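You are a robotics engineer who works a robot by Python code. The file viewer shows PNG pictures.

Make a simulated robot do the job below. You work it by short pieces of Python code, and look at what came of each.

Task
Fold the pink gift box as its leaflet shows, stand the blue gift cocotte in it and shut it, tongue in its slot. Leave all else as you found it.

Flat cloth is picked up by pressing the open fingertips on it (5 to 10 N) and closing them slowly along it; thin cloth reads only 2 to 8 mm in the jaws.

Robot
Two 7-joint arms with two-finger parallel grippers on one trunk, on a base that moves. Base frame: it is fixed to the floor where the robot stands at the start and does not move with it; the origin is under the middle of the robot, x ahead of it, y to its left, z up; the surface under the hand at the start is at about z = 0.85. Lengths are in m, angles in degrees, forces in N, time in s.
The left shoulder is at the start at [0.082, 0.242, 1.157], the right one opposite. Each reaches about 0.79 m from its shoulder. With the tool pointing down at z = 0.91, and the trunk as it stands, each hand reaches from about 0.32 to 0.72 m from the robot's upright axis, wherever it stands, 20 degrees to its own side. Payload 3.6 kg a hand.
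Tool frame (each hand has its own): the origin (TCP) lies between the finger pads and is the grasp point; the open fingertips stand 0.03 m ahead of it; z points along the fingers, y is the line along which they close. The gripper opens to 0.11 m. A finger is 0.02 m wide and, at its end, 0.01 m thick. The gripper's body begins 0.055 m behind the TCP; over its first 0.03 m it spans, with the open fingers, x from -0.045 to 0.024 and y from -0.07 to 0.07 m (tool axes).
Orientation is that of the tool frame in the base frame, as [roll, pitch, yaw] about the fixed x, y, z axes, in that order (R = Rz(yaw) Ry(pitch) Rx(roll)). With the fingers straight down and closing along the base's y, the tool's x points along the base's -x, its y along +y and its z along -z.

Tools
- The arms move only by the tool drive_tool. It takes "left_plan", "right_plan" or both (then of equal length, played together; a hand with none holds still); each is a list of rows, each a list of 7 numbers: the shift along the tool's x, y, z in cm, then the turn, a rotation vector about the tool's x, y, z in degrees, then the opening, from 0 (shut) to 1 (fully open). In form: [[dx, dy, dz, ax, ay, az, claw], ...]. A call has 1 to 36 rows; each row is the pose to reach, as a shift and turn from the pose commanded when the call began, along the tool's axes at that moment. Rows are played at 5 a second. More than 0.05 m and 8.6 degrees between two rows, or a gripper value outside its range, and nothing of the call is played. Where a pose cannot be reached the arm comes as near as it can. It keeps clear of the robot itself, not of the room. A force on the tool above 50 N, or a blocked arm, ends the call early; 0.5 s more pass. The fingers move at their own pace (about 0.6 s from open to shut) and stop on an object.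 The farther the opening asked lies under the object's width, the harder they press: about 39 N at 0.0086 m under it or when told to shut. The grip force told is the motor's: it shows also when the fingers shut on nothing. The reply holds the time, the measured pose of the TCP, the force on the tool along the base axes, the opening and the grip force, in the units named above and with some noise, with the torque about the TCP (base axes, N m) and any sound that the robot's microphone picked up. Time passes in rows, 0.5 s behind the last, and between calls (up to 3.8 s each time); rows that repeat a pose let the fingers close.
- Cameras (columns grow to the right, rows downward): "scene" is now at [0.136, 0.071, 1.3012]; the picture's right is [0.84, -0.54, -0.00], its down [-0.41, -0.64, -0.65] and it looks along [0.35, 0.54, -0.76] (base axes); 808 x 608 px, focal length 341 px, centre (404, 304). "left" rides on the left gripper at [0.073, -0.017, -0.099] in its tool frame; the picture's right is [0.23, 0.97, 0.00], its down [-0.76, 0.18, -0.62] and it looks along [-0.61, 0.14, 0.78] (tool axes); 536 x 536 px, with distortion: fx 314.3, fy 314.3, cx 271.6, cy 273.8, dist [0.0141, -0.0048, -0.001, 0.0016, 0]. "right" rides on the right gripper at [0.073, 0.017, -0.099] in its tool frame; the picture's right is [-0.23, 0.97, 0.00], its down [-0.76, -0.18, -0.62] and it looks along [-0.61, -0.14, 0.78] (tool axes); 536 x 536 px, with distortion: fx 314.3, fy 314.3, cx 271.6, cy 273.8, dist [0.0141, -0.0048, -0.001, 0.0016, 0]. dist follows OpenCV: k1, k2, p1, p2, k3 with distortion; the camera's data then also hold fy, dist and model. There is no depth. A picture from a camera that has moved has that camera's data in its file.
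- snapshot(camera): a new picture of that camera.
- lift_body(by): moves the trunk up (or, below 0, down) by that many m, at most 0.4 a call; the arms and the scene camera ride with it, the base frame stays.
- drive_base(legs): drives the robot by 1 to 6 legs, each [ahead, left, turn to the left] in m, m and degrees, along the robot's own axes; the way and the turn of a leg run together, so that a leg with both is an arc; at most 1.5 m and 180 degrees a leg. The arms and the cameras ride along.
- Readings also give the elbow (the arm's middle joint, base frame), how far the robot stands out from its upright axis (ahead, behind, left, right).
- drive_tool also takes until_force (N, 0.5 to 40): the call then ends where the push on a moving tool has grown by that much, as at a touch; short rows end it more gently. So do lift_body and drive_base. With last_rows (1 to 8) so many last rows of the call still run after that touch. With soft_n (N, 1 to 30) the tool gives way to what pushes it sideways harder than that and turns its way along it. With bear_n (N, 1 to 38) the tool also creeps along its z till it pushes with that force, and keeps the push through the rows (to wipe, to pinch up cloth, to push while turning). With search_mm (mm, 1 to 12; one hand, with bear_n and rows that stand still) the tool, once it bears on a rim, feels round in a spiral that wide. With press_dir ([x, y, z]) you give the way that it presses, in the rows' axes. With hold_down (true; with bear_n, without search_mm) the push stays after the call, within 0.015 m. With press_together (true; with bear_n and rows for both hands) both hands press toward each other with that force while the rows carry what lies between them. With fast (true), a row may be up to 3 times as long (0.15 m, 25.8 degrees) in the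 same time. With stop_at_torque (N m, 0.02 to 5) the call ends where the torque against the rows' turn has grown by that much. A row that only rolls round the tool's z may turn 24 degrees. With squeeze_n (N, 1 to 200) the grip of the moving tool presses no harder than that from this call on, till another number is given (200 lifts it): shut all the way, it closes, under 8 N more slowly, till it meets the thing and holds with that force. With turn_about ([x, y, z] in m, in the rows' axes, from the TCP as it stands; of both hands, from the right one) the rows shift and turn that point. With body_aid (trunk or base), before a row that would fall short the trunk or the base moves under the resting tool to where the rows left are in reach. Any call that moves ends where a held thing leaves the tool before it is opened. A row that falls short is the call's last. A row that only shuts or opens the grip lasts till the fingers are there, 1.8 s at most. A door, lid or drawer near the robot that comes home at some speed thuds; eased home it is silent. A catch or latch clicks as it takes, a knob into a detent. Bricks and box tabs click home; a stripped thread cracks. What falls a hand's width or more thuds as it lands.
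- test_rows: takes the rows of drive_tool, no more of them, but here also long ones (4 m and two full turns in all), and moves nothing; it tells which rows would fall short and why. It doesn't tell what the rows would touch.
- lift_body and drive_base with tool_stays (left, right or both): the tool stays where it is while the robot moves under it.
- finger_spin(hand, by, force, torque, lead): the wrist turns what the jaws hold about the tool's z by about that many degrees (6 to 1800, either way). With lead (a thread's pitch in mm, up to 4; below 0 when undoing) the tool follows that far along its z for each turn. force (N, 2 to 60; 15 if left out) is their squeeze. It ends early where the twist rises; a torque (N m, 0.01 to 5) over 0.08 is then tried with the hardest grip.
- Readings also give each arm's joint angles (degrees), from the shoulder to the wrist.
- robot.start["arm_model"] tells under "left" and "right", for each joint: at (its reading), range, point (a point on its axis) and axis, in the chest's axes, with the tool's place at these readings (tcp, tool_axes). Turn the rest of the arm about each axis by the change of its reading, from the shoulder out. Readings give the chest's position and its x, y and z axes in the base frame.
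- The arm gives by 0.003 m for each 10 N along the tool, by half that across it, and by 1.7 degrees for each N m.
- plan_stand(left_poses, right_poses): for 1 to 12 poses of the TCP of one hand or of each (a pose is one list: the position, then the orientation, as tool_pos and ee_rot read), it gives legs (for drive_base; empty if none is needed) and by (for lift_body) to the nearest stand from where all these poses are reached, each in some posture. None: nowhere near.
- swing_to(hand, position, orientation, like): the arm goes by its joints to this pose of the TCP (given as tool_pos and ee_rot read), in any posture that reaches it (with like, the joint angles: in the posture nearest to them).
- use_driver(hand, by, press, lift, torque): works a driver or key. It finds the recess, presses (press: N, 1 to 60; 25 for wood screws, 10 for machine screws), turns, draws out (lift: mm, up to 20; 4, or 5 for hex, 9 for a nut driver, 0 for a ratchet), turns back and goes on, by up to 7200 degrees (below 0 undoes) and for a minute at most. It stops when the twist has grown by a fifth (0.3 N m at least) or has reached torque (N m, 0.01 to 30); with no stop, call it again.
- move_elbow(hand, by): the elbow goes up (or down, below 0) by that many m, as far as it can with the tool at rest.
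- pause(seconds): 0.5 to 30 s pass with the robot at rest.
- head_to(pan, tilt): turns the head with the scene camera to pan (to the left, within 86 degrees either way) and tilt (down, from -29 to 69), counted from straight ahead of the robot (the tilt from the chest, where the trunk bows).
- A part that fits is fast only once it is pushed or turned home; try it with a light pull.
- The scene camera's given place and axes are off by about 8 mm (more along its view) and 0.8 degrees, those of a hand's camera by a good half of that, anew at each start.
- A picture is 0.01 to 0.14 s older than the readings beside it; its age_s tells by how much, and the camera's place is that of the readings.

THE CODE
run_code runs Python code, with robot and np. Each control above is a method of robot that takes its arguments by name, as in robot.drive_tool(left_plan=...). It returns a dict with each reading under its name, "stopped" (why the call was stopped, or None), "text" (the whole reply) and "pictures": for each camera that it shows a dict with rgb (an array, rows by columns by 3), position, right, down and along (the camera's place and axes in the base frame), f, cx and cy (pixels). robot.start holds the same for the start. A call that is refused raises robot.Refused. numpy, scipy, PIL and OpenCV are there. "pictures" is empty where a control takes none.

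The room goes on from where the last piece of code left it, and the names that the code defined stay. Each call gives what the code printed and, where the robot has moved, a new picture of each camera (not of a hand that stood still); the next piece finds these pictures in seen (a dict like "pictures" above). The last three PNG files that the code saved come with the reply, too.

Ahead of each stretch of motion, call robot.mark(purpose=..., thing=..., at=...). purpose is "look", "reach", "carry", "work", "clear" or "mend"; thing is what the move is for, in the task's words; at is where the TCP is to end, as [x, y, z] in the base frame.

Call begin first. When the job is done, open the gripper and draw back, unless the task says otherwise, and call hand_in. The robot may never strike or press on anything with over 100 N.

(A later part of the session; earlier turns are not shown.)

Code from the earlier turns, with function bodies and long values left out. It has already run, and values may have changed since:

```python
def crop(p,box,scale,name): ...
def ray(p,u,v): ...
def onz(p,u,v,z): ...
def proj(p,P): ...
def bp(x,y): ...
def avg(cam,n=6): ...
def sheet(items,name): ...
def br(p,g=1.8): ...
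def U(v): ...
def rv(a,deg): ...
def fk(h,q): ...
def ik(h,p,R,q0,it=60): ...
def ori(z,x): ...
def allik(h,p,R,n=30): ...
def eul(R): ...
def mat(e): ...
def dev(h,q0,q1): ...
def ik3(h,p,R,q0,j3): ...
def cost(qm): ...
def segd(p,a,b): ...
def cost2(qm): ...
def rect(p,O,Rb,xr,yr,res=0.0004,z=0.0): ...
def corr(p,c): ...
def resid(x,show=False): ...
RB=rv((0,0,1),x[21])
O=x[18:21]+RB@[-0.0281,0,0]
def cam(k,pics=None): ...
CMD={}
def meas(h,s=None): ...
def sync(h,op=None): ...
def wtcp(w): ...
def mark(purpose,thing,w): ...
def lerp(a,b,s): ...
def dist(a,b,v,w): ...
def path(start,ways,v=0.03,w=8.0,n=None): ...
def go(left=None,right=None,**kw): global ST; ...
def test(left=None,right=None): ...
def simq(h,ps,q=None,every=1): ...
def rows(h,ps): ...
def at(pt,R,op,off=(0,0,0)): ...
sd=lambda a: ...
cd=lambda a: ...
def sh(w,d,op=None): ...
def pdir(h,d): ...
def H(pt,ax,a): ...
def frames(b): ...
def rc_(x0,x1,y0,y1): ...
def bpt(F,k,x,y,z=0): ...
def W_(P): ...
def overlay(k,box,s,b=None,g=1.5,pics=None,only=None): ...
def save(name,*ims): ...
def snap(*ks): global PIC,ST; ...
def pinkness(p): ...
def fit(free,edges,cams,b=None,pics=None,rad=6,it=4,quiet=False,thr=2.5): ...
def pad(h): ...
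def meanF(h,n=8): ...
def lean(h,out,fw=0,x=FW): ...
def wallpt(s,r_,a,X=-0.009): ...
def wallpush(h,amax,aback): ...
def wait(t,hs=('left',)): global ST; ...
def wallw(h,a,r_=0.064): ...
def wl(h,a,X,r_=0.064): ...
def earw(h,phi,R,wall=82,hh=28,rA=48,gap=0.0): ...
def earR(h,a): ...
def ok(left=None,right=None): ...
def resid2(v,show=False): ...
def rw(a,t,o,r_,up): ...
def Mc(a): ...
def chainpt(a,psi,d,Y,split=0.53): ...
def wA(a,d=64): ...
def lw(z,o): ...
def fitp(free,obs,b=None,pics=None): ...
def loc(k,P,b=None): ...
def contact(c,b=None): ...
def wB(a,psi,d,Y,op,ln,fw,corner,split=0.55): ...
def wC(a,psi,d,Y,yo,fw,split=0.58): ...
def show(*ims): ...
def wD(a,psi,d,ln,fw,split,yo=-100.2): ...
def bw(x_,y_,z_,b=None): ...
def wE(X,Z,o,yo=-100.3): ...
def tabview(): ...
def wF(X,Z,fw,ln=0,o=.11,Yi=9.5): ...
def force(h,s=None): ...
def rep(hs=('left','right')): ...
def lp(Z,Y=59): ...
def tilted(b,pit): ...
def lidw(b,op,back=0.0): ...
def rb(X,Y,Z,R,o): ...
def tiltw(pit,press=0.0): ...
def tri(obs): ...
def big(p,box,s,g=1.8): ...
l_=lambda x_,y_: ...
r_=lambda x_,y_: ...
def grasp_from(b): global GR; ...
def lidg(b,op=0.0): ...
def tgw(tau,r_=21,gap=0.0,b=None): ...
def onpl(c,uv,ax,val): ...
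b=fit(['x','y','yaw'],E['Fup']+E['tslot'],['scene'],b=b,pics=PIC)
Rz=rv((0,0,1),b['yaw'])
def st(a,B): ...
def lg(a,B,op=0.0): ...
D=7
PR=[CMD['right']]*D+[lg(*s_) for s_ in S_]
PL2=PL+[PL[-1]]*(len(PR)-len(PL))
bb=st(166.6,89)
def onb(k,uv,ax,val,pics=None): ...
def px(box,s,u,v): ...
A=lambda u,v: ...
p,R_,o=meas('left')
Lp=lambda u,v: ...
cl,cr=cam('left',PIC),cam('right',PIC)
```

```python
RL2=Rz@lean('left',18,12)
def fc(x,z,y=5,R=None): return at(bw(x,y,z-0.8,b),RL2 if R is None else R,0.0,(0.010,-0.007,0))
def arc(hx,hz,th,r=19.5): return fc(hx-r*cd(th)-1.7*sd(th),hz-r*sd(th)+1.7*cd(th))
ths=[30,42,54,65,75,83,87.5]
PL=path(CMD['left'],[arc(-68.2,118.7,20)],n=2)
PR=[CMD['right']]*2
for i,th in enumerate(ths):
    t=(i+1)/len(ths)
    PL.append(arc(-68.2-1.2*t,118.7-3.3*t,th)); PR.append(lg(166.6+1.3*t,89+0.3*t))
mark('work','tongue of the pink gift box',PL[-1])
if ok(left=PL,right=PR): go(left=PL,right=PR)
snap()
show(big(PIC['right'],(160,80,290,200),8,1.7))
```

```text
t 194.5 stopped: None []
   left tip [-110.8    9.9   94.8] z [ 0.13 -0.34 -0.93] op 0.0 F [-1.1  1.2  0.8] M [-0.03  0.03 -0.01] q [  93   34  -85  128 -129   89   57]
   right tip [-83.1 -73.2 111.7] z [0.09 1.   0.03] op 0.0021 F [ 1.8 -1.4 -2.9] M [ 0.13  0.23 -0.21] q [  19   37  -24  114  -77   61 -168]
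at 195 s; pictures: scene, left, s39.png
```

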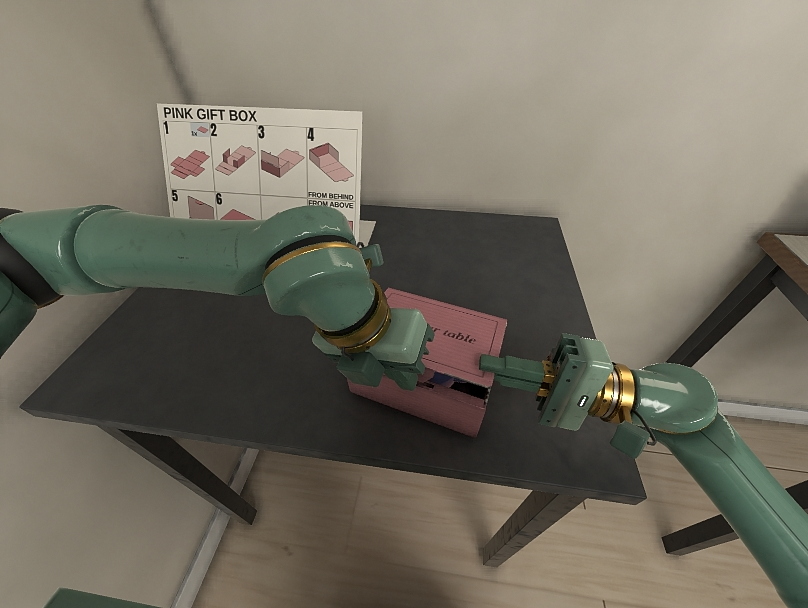

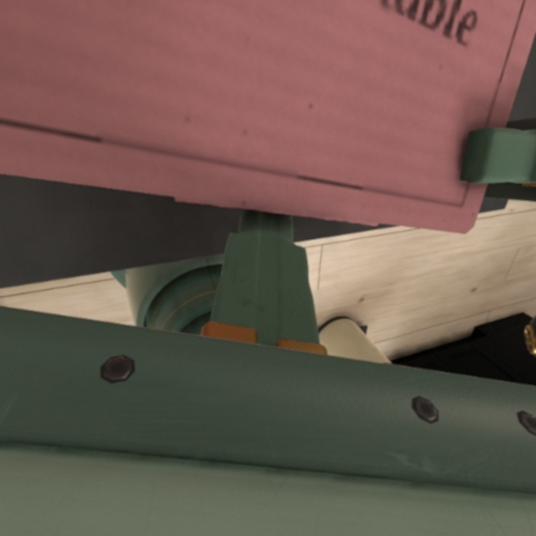

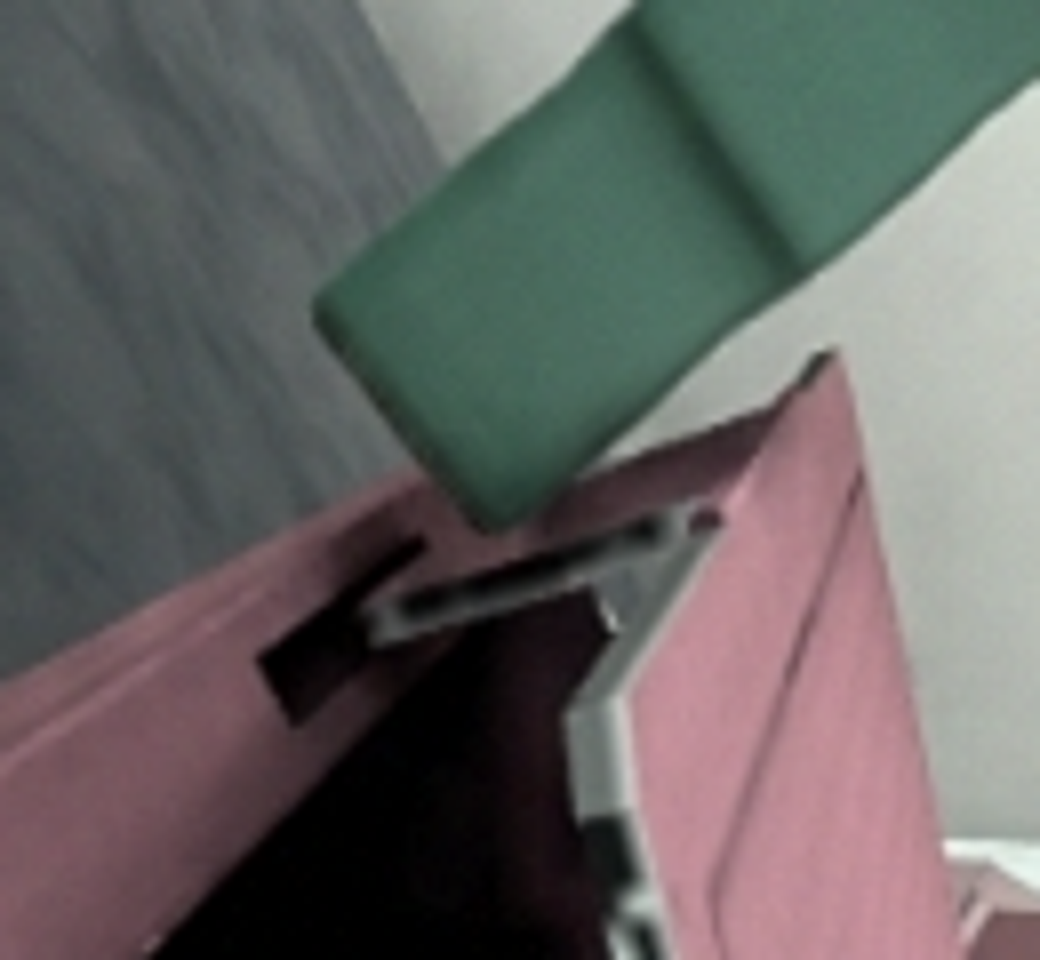

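```python
A=lambda u,v: px((160,80),8,u,v)
for n,uv,y in [('slot near front',A(254,658),-29.5),('slot near back',A(295,728),-29.5),('slot far front',A(420,534),29.5),
               ('tongue tip near out',A(357,610),-16),('tongue tip near in',A(372,647),-16),('root near out',A(695,497),-28.5),('root near in',A(690,540),-28.5),
               ('lid corner top',A(632,692),-96.4),('lid corner bot',A(565,712),-96.4),('lid far corner top',A(835,348),96.4),
               ('finger back corner',A(493,533),0),('finger front corner',A(310,308),0)]:
    print(n,onb('right',uv,1,y))
print(loc('base',meas('right')[0],b).round(1),loc('base',CMD['right'][0],b).round(1),loc('base',meas('left')[0],b).round(1),loc('base',CMD['left'][0],b).round(1))
show(big(PIC['right'],(180,130,240,180),16,2.4))
```

```text
slot near front [-72.5 -29.5  84.7]
slot near back [-67.3 -29.5  84.9]
slot far front [-72.5  29.5  84.9]
tongue tip near out [-71.6 -16.   89.2]
tongue tip near in [-68.9 -16.   88.9]
root near out [-69.  -28.5 117.7]
root near in [-66.7 -28.5 116.1]
lid corner top [-67.6 -96.4 121.5]
lid corner bot [-68.1 -96.4 118.4]
lid far corner top [-67.5  96.4 120.2]
finger back corner [-71.3   0.   97.6]
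finger front corner [-91.1   0.   92.6]
[-36.5 -76.9 111.7] [-36.4 -77.7 111.6] [-82.9  -2.6  94.8] [-81.7  -2.3  95.4]
at 195 s; pictures: s40.png
```

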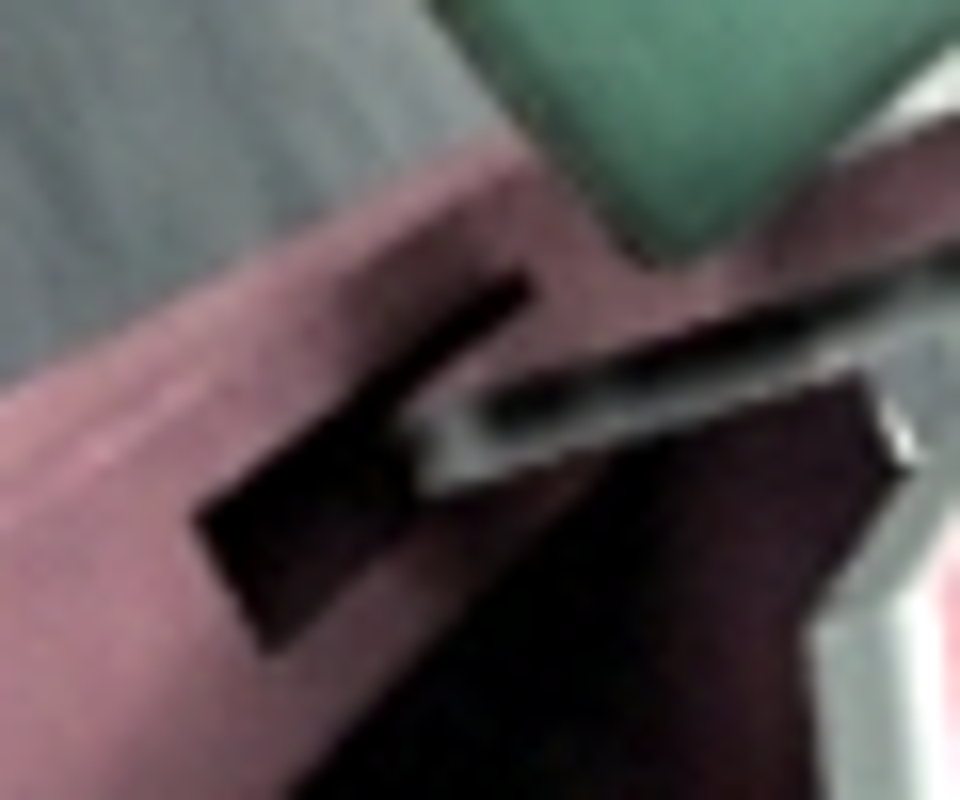

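```python
PR=[lg(a,89.3) for a in (168.8,169.7,170.6,171.6,172.6)]
c0=CMD['left']; PL=[sh(c0,Rz@np.array([-0.0005*t,0,-0.002*t])) for t in np.linspace(.2,1,5)]
mark('work','lid of the pink gift box',PR[-1])
if ok(left=PL,right=PR): go(left=PL,right=PR)
snap()
show(big(PIC['right'],(120,70,320,330),4.5,1.9))
```

```text
t 195.9 stopped: None []
   left tip [-110.4    8.6   92.5] z [ 0.13 -0.34 -0.93] op 0.0 F [-3.1  0.6  0.4] M [ 0.02  0.06 -0.02] q [  93   34  -85  128 -129   89   58]
   right tip [-86.9 -73.2 102.8] z [0.08 1.   0.02] op 0.0021 F [ 3.7 -1.4  1.6] M [ 0.03 -0.22 -0.25] q [  18   36  -24  113  -77   62 -172]
at 196 s; pictures: scene, right, s41.png
```

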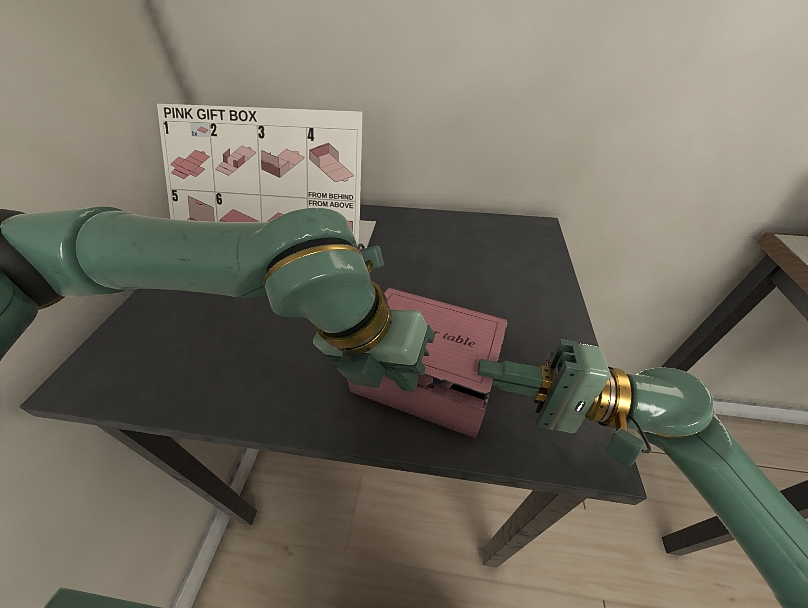

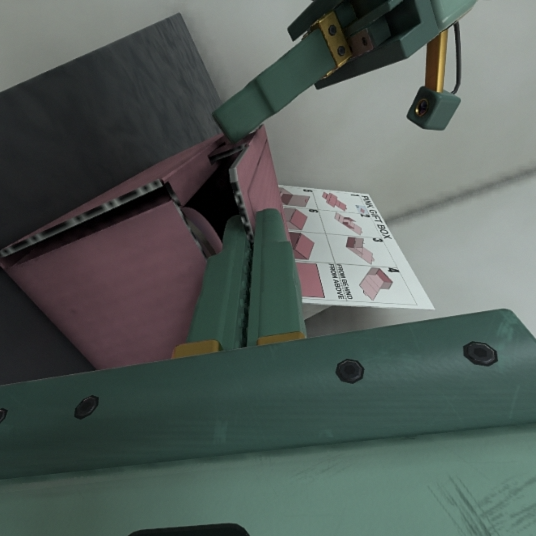

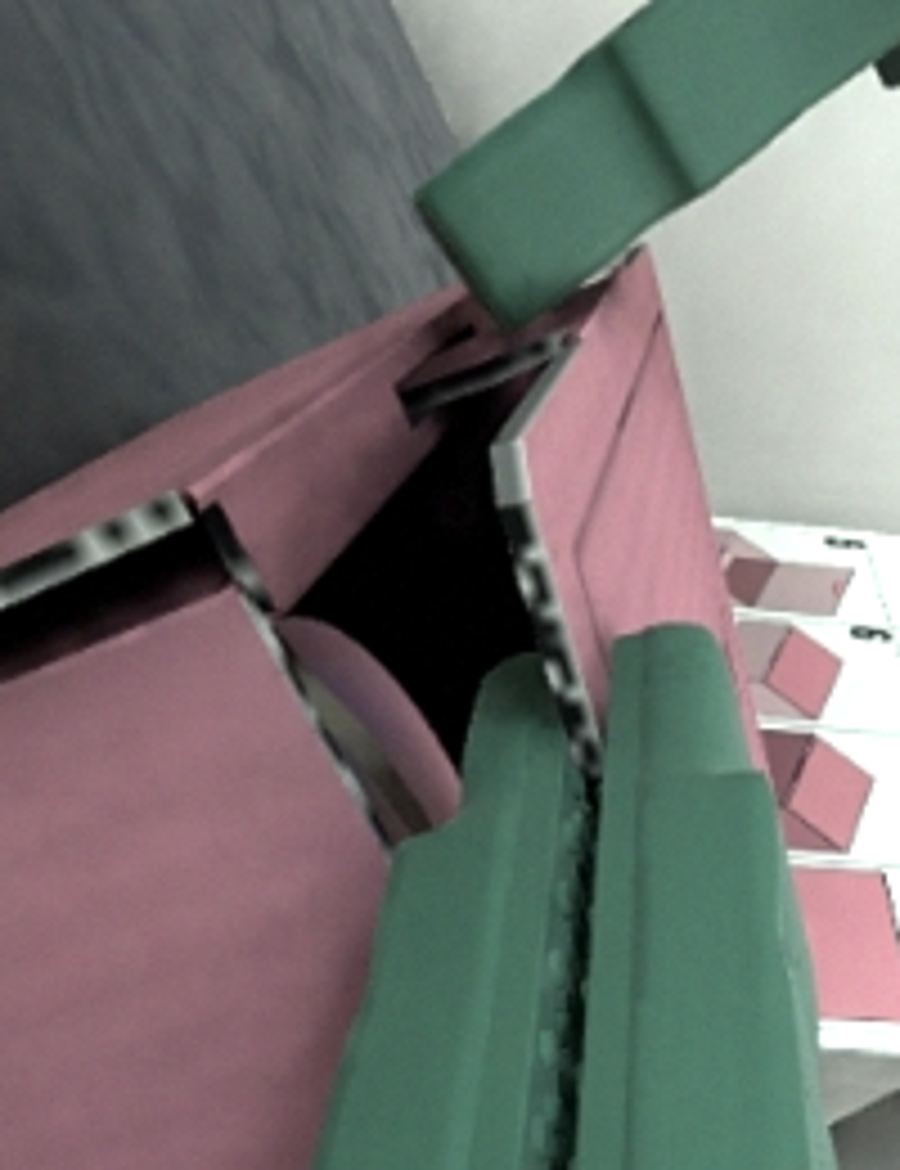

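```python
show(big(PIC['right'],(195,120,270,185),13,2.4),big(PIC['scene'],(390,350,500,420),8,1.6))
A=lambda u,v: px((120,70),4.5,u,v)
for n,uv,y in [('slot near front',A(393,388),-29.5),('slot near back',A(413,428),-29.5),('slot far front',A(469,324),29.5),
               ('root near out',A(566,331),-28.5),
               ('lid corner top',A(524,437),-96.4),('lid corner bot',A(490,446),-96.4),('lid far corner top',A(646,243),96.4),
               ('finger back corner',A(513,331),0),('finger front corner',A(413,197),0),('side wall top',A(390,850),-97)]:
    print(n,onb('right',uv,1,y))
print(loc('base',meas('right')[0],b).round(1),loc('base',CMD['right'][0],b).round(1),loc('base',meas('left')[0],b).round(1),loc('base',CMD['left'][0],b).round(1))
```

```text
slot near front [-72.9 -29.5  83.3]
slot near back [-67.7 -29.5  83.4]
slot far front [-73.1  29.5  83.2]
root near out [-70.9 -28.5 105.8]
lid corner top [-70.1 -96.4 109.5]
lid corner bot [-70.5 -96.4 106.6]
lid far corner top [-70.3  96.4 108.7]
finger back corner [-71.5   0.   94.6]
finger front corner [-91.6   0.   89.1]
side wall top [-41.3 -97.   82.4]
[-40.2 -77.8 102.8] [-38.1 -77.7 102.3] [-82.2  -3.8  92.5] [-82.2  -2.3  93.4]
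at 196 s; pictures: s42.png
```

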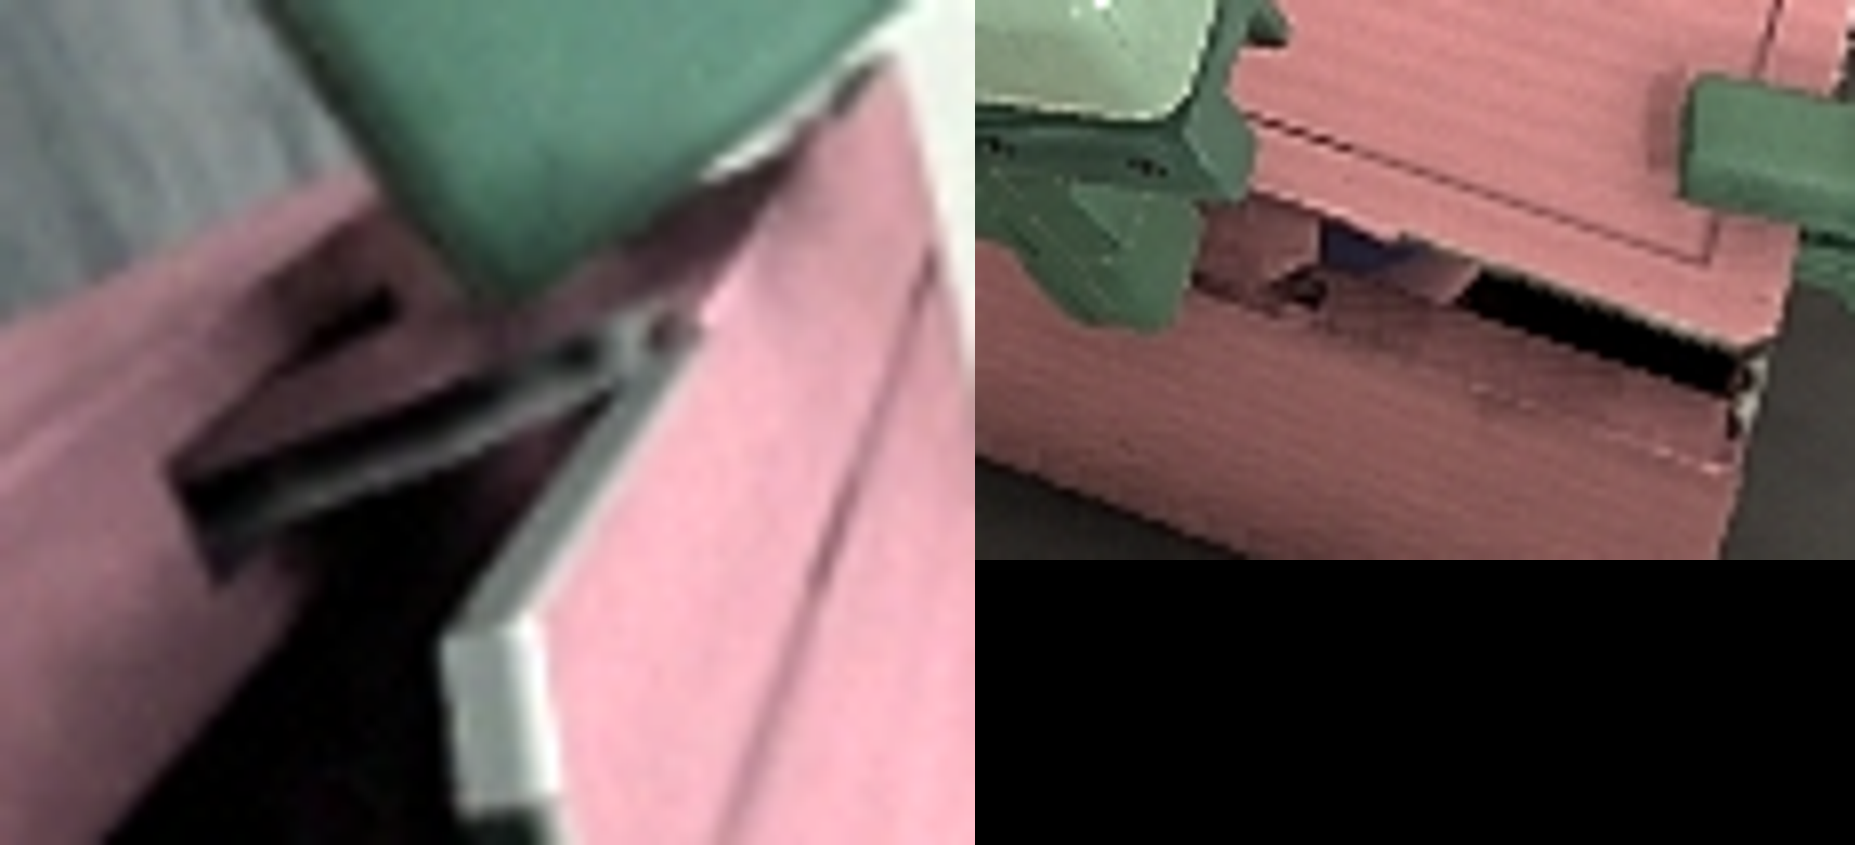

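```python
p,R_,o=meas('right'); cr=cam('right',PIC)
def ont(uv,ax,val):
    o_,d=ray(cr,*uv); o_=R_.T@(RB.T@(o_-O)-p)*1000; d=R_.T@RB.T@d; v=o_+d*(val-o_[ax])/d[ax]; return v.round(1),loc('base',p+R_@v/1000,b).round(1)
for n,uv in [('tip in',A(538,655)),('tip out',A(484,682)),('step in',A(461,815)),('step out',A(398,845)),('up tip',A(614,638)),('up step',A(652,772)),('up step out',A(765,775))]:
    print(n,ont(uv,0,10),ont(uv,0,8)[1])
show(big(PIC['scene'],(460,300,540,450),6,1.6),overlay('right',(0,150,300,400),3.5,b={**st(171.8,90),'F':90.8},pics=PIC,only=['R','F','r1']))
```

```text
tip in (array([10. , -4.5, -4.8]), array([-49.9, -84.1,  99.8])) [-48.8 -79.7  98.7]
tip out (array([10. , -9.5, -8.1]), array([-50.2, -87.3,  94.8])) [-49.1 -83.1  93.5]
step in (array([ 10. ,  -9. , -30.6]), array([ -46.8, -109.5,   94.8])) [ -45.5 -106.    93.5]
step out (array([ 10. , -14. , -33.2]), array([ -47.1, -112.2,   89.8])) [ -45.9 -108.8   88.3]
up tip (array([10. ,  3. , -4.6]), array([-48.8, -83.9, 107.2])) [-47.6 -79.5 106.3]
up step (array([ 10. ,   7. , -29.7]), array([ -44.4, -108.7,  110.6])) [ -43.  -105.1  109.9]
up step out (array([ 10. ,  16.1, -33.3]), array([ -42.4, -112.2,  119.5])) [ -40.9 -108.8  119. ]
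at 196 s; pictures: s43.png
```

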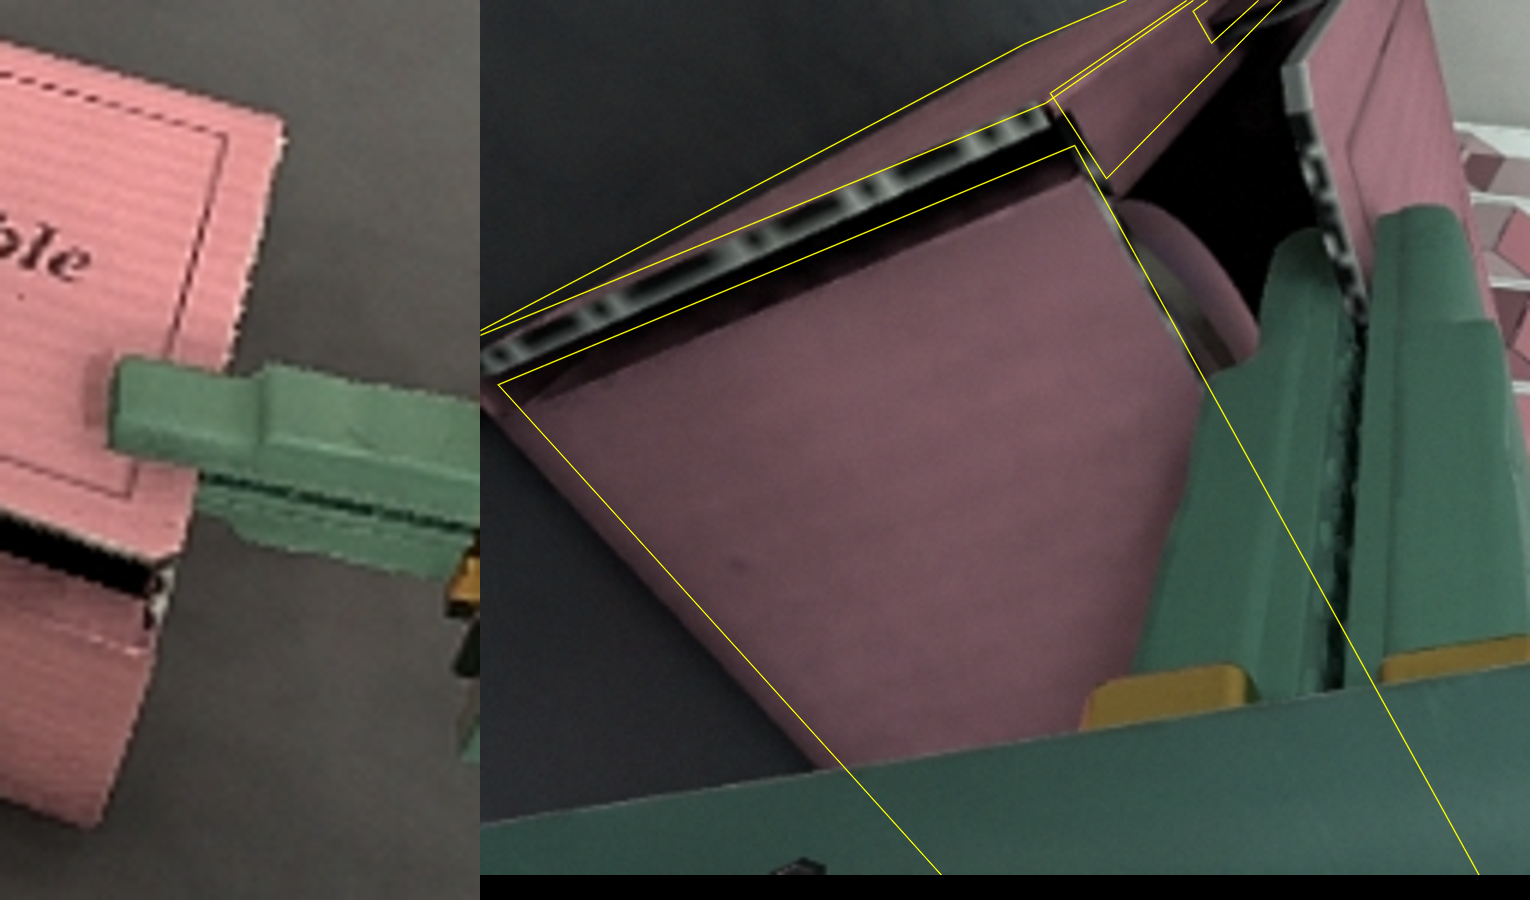

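```python
RP=Rz@lean('left',1,-2)
c0=CMD['left']; top=(bw(-57,0,98.6,b),RP,0.0)
Rm=lambda t: lerp(c0,top,t)[1]
PL=[(bw(-85,-2,95,b),Rm(0),0),(bw(-88,-2,101,b),Rm(.1),0),(bw(-88,-1,109,b),Rm(.3),0),(bw(-82,-1,115,b),Rm(.5),0),(bw(-72,0,115,b),Rm(.7),0),(bw(-62,0,111,b),Rm(.9),0),(bw(-58,0,105,b),RP,0),(bw(-57,0,101,b),RP,0),top]
r0=CMD['right']; dR=Rz@np.array([0.0003,0,-0.0075])
PR=[sh(r0,dR*t) for t in (.2,.5,.8,1,1,1,1,1,1)]
mark('work','lid of the pink gift box',top)
if ok(left=PL,right=PR): go(left=PL,right=PR)
snap()
show(big(PIC['right'],(120,70,320,330),4.5,1.9))
```

```text
t 198.2 stopped: None []
   left tip [-83.8   6.   99.1] z [-0.04 -0.01 -1.  ] op 0.0 F [-0.3 -0.2  4.6] M [ 0.01  0.08 -0.02] q [ 104   18  -93  106 -117  106   41]
   right tip [-86.2 -73.9  96.7] z [0.08 1.   0.02] op 0.003 F [3.2 0.3 2.8] M [-0.19 -0.61  0.02] q [  16   33  -20  112  -82   66 -173]
at 198 s; pictures: scene, right, left, s44.png
```

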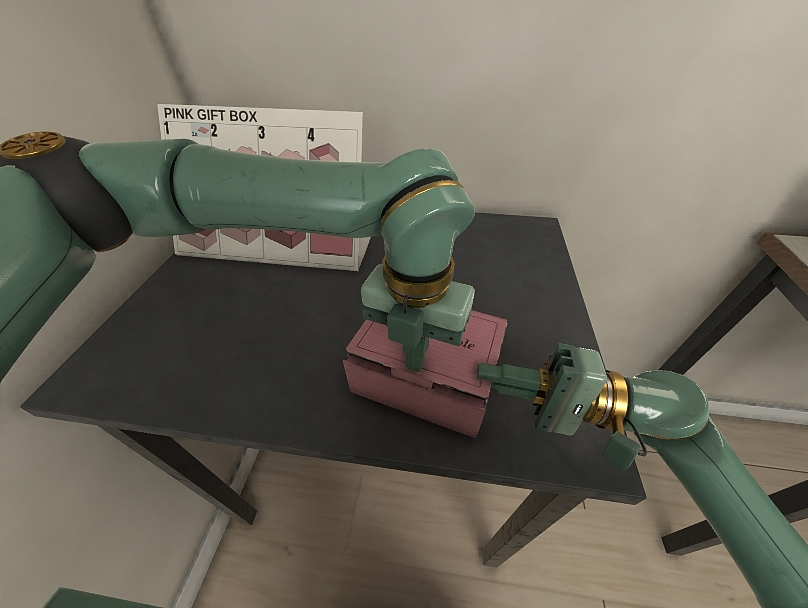

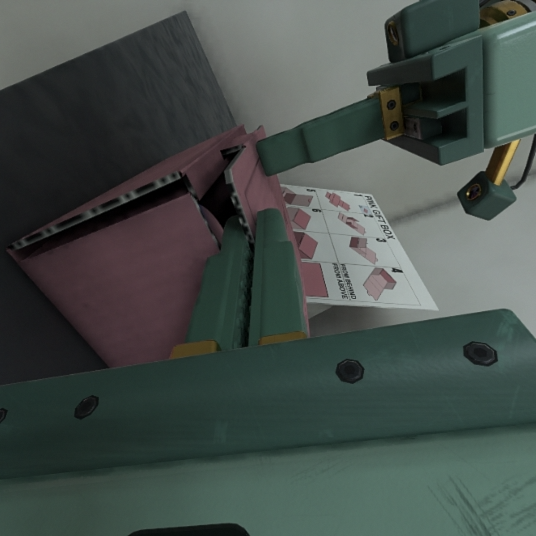

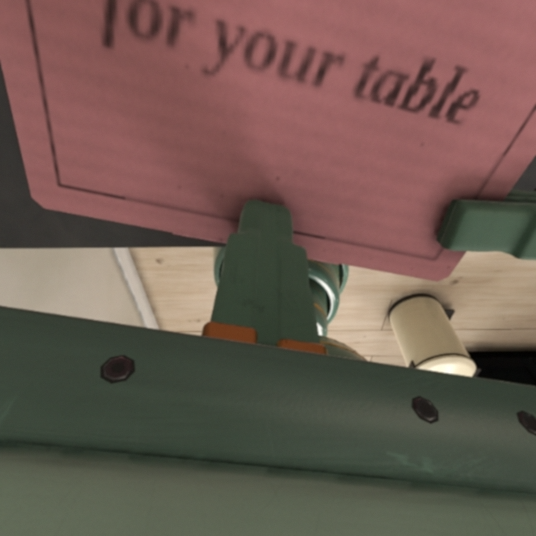

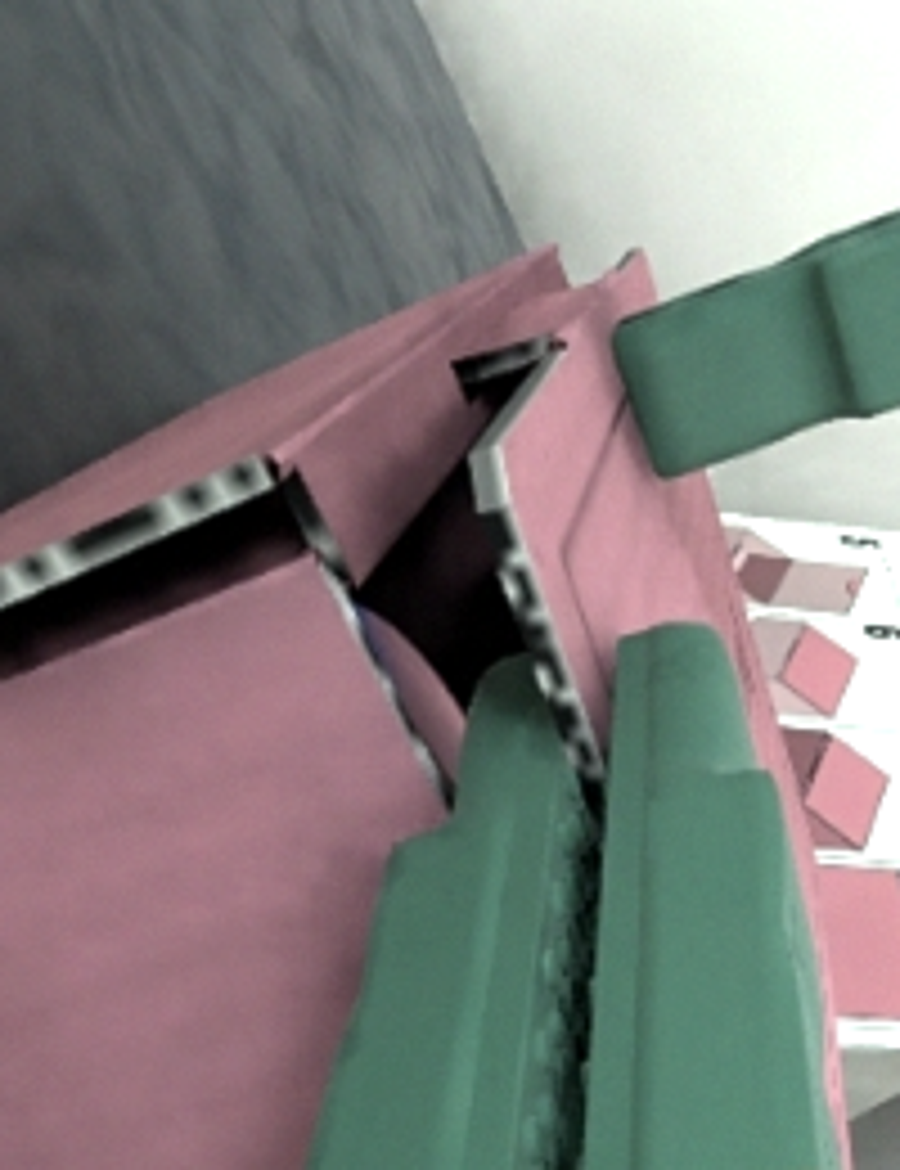

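```python
r0=CMD['right']; dz=np.array([0,0,0.0016]); ux=-U(r0[1][:,2]*(1,1,0))
PR=[sh(r0,dz*.6,0.0065),sh(r0,dz+ux*0.0005,0.0065)]+[sh(r0,dz+ux*d,0.0065) for d in (0.004,0.011,0.02,0.03)]
mark('clear','lid of the pink gift box',PR[-1])
if ok(right=PR): go(right=PR)
snap('right','scene')
PIC_a=PIC
show(big(PIC['right'],(120,70,320,330),4.5,1.9))
```

```text
right hand would fall short: row 5, 6 (row 5: joint 7 at its end (1 is at the shoulder); short by 0.007 m and 0.0 degrees; another posture of the arm reaches the last pose; with body_aid the robot looks for a place from which the rows are in reach)
at 198 s; pictures: scene, s45.png
```

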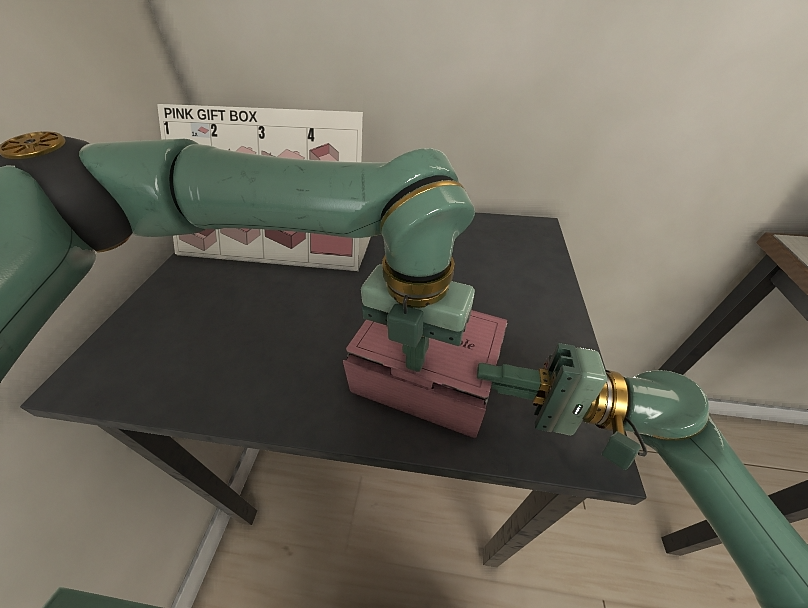

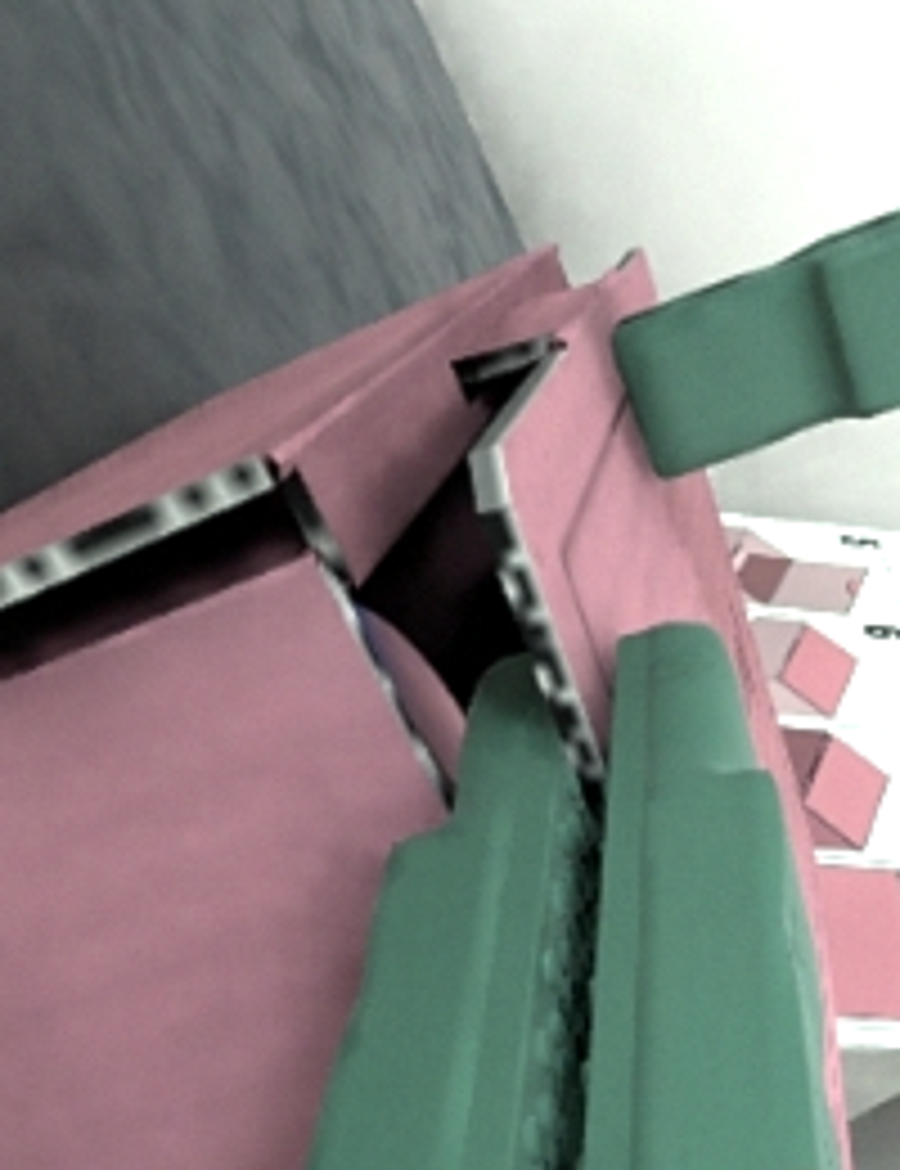

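```python
def ro(d,a,z=0.0016,op=0.007): return (r0[0]+ux*d+(0,0,z),r0[1]@rv((0,0,1),a),op)
print(loc('base',ro(0,10)[0]+0.07*ro(0,10)[1][:,0],b).round(),loc('base',ro(0,0)[0]+0.07*ro(0,0)[1][:,0],b).round())
PR=[ro(0,0,0.001),ro(0.0005,0),ro(0.004,0.3),ro(0.011,0.9),ro(0.02,1.8),ro(0.031,4,0.002),ro(0.042,7,0.004,0.012)]
mark('clear','lid of the pink gift box',PR[-1])
if ok(right=PR):
    go(right=PR)
snap('right','scene')
show(big(PIC['right'],(120,70,320,330),4.5,1.9))
```

```text
[-103.  -89.  119.] [-106.  -89.  108.]
t 200.1 stopped: None []
   left tip [-86.    4.2 101.8] z [-0.04 -0.02 -1.  ] op 0.0 F [ 0.1 -7.5  9.9] M [-0.18 -0.    0.09] q [ 104   18  -92  106 -117  105   41]
   right tip [ -91.6 -109.7  100.8] z [0.08 1.   0.03] op 0.0115 F [ 1.  13.1 -0.2] M [-0.05 -0.13 -0.12] q [  13   35  -14  112  -80   72 -169]
at 200 s; pictures: scene, right, s46.png
```

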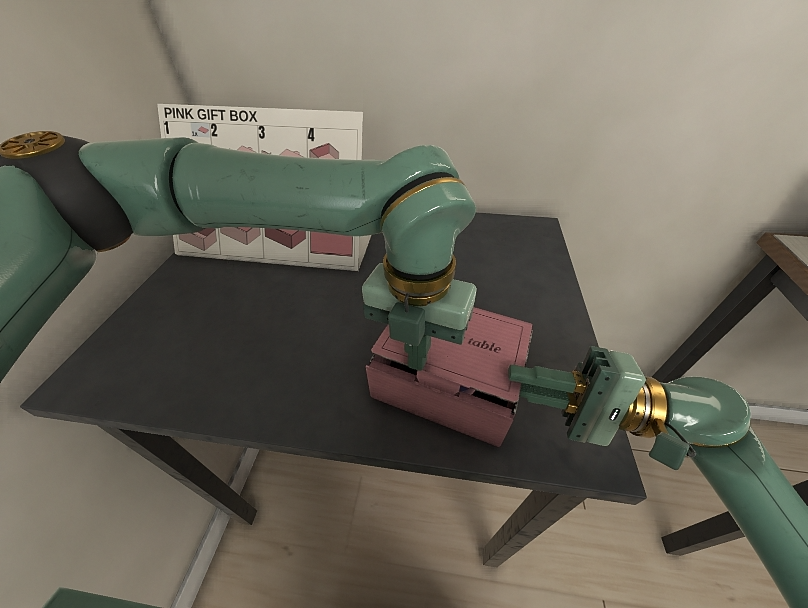

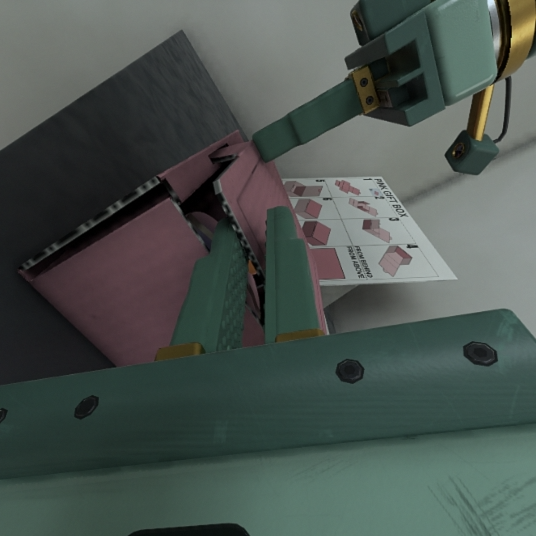

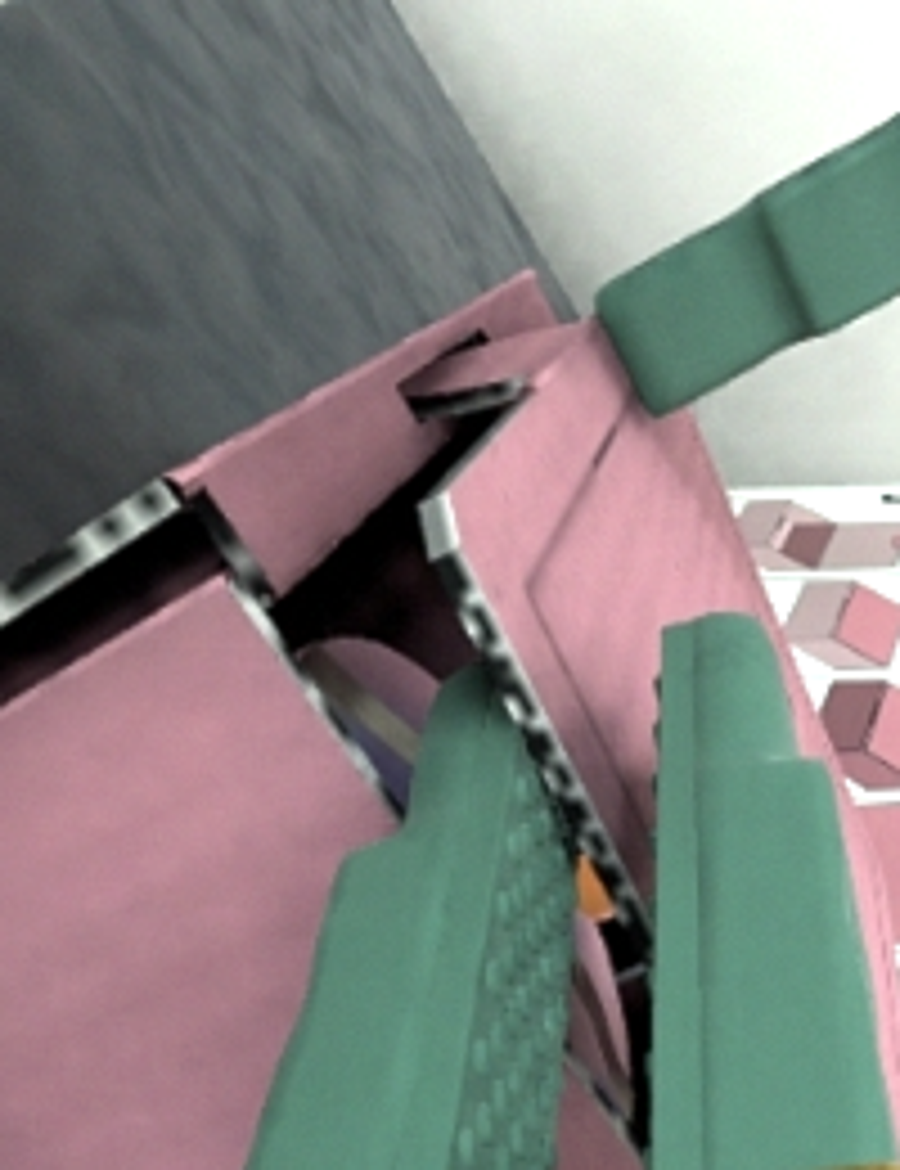

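```python
snap()
b_old=dict(b)
b={**b,'x':b['x']-4,'y':b['y']-30,'F':89,'B':89.5,'lid':84.5,'tg':95}
b=fitp(['x','y','yaw','B','lid'],[('scene',('F',-78,-96,-2),np.array([499.5,446.5])),('scene',('F',-78,96,-2),np.array([371,398])),('scene',('lid',160.6,-96.4,-2),np.array([532,323])),('scene',('lid',307.5,96.4,-2),np.array([369,352])),('scene',('lid',307.5,-96.4,-2),np.array([516,404]))],b=b,pics=PIC)
show(big(PIC['scene'],(350,290,560,460),4.3,1.6),overlay('scene',(350,290,560,460),4.3,b=b,pics=PIC,only=['lid','tg','r1','F','R']))
show(overlay('right',(0,100,340,400),2.8,b=b,pics=PIC,only=['lid','tg','r1','F','R']),overlay('left',(0,0,536,400),1.7,b=b,pics=PIC,only=['lid']))
print(CMD['right'][0],meas('right')[0],CMD['left'][0],meas('left')[0])
```

```text
{'x': -35.5, 'y': -41.7, 'yaw': -14.2, 'B': 87.3, 'lid': 87.6} res [-1.6  0.   0.4 -0.2 -0.2  0.2  0.3  0.6  0.9 -0.3]
[-0.088  -0.1156  0.0988] [-0.0916 -0.1097  0.1008] [-0.085   0.0064  0.0986] [-0.086   0.0042  0.1018]
at 200 s; pictures: s47.png, s48.png
```

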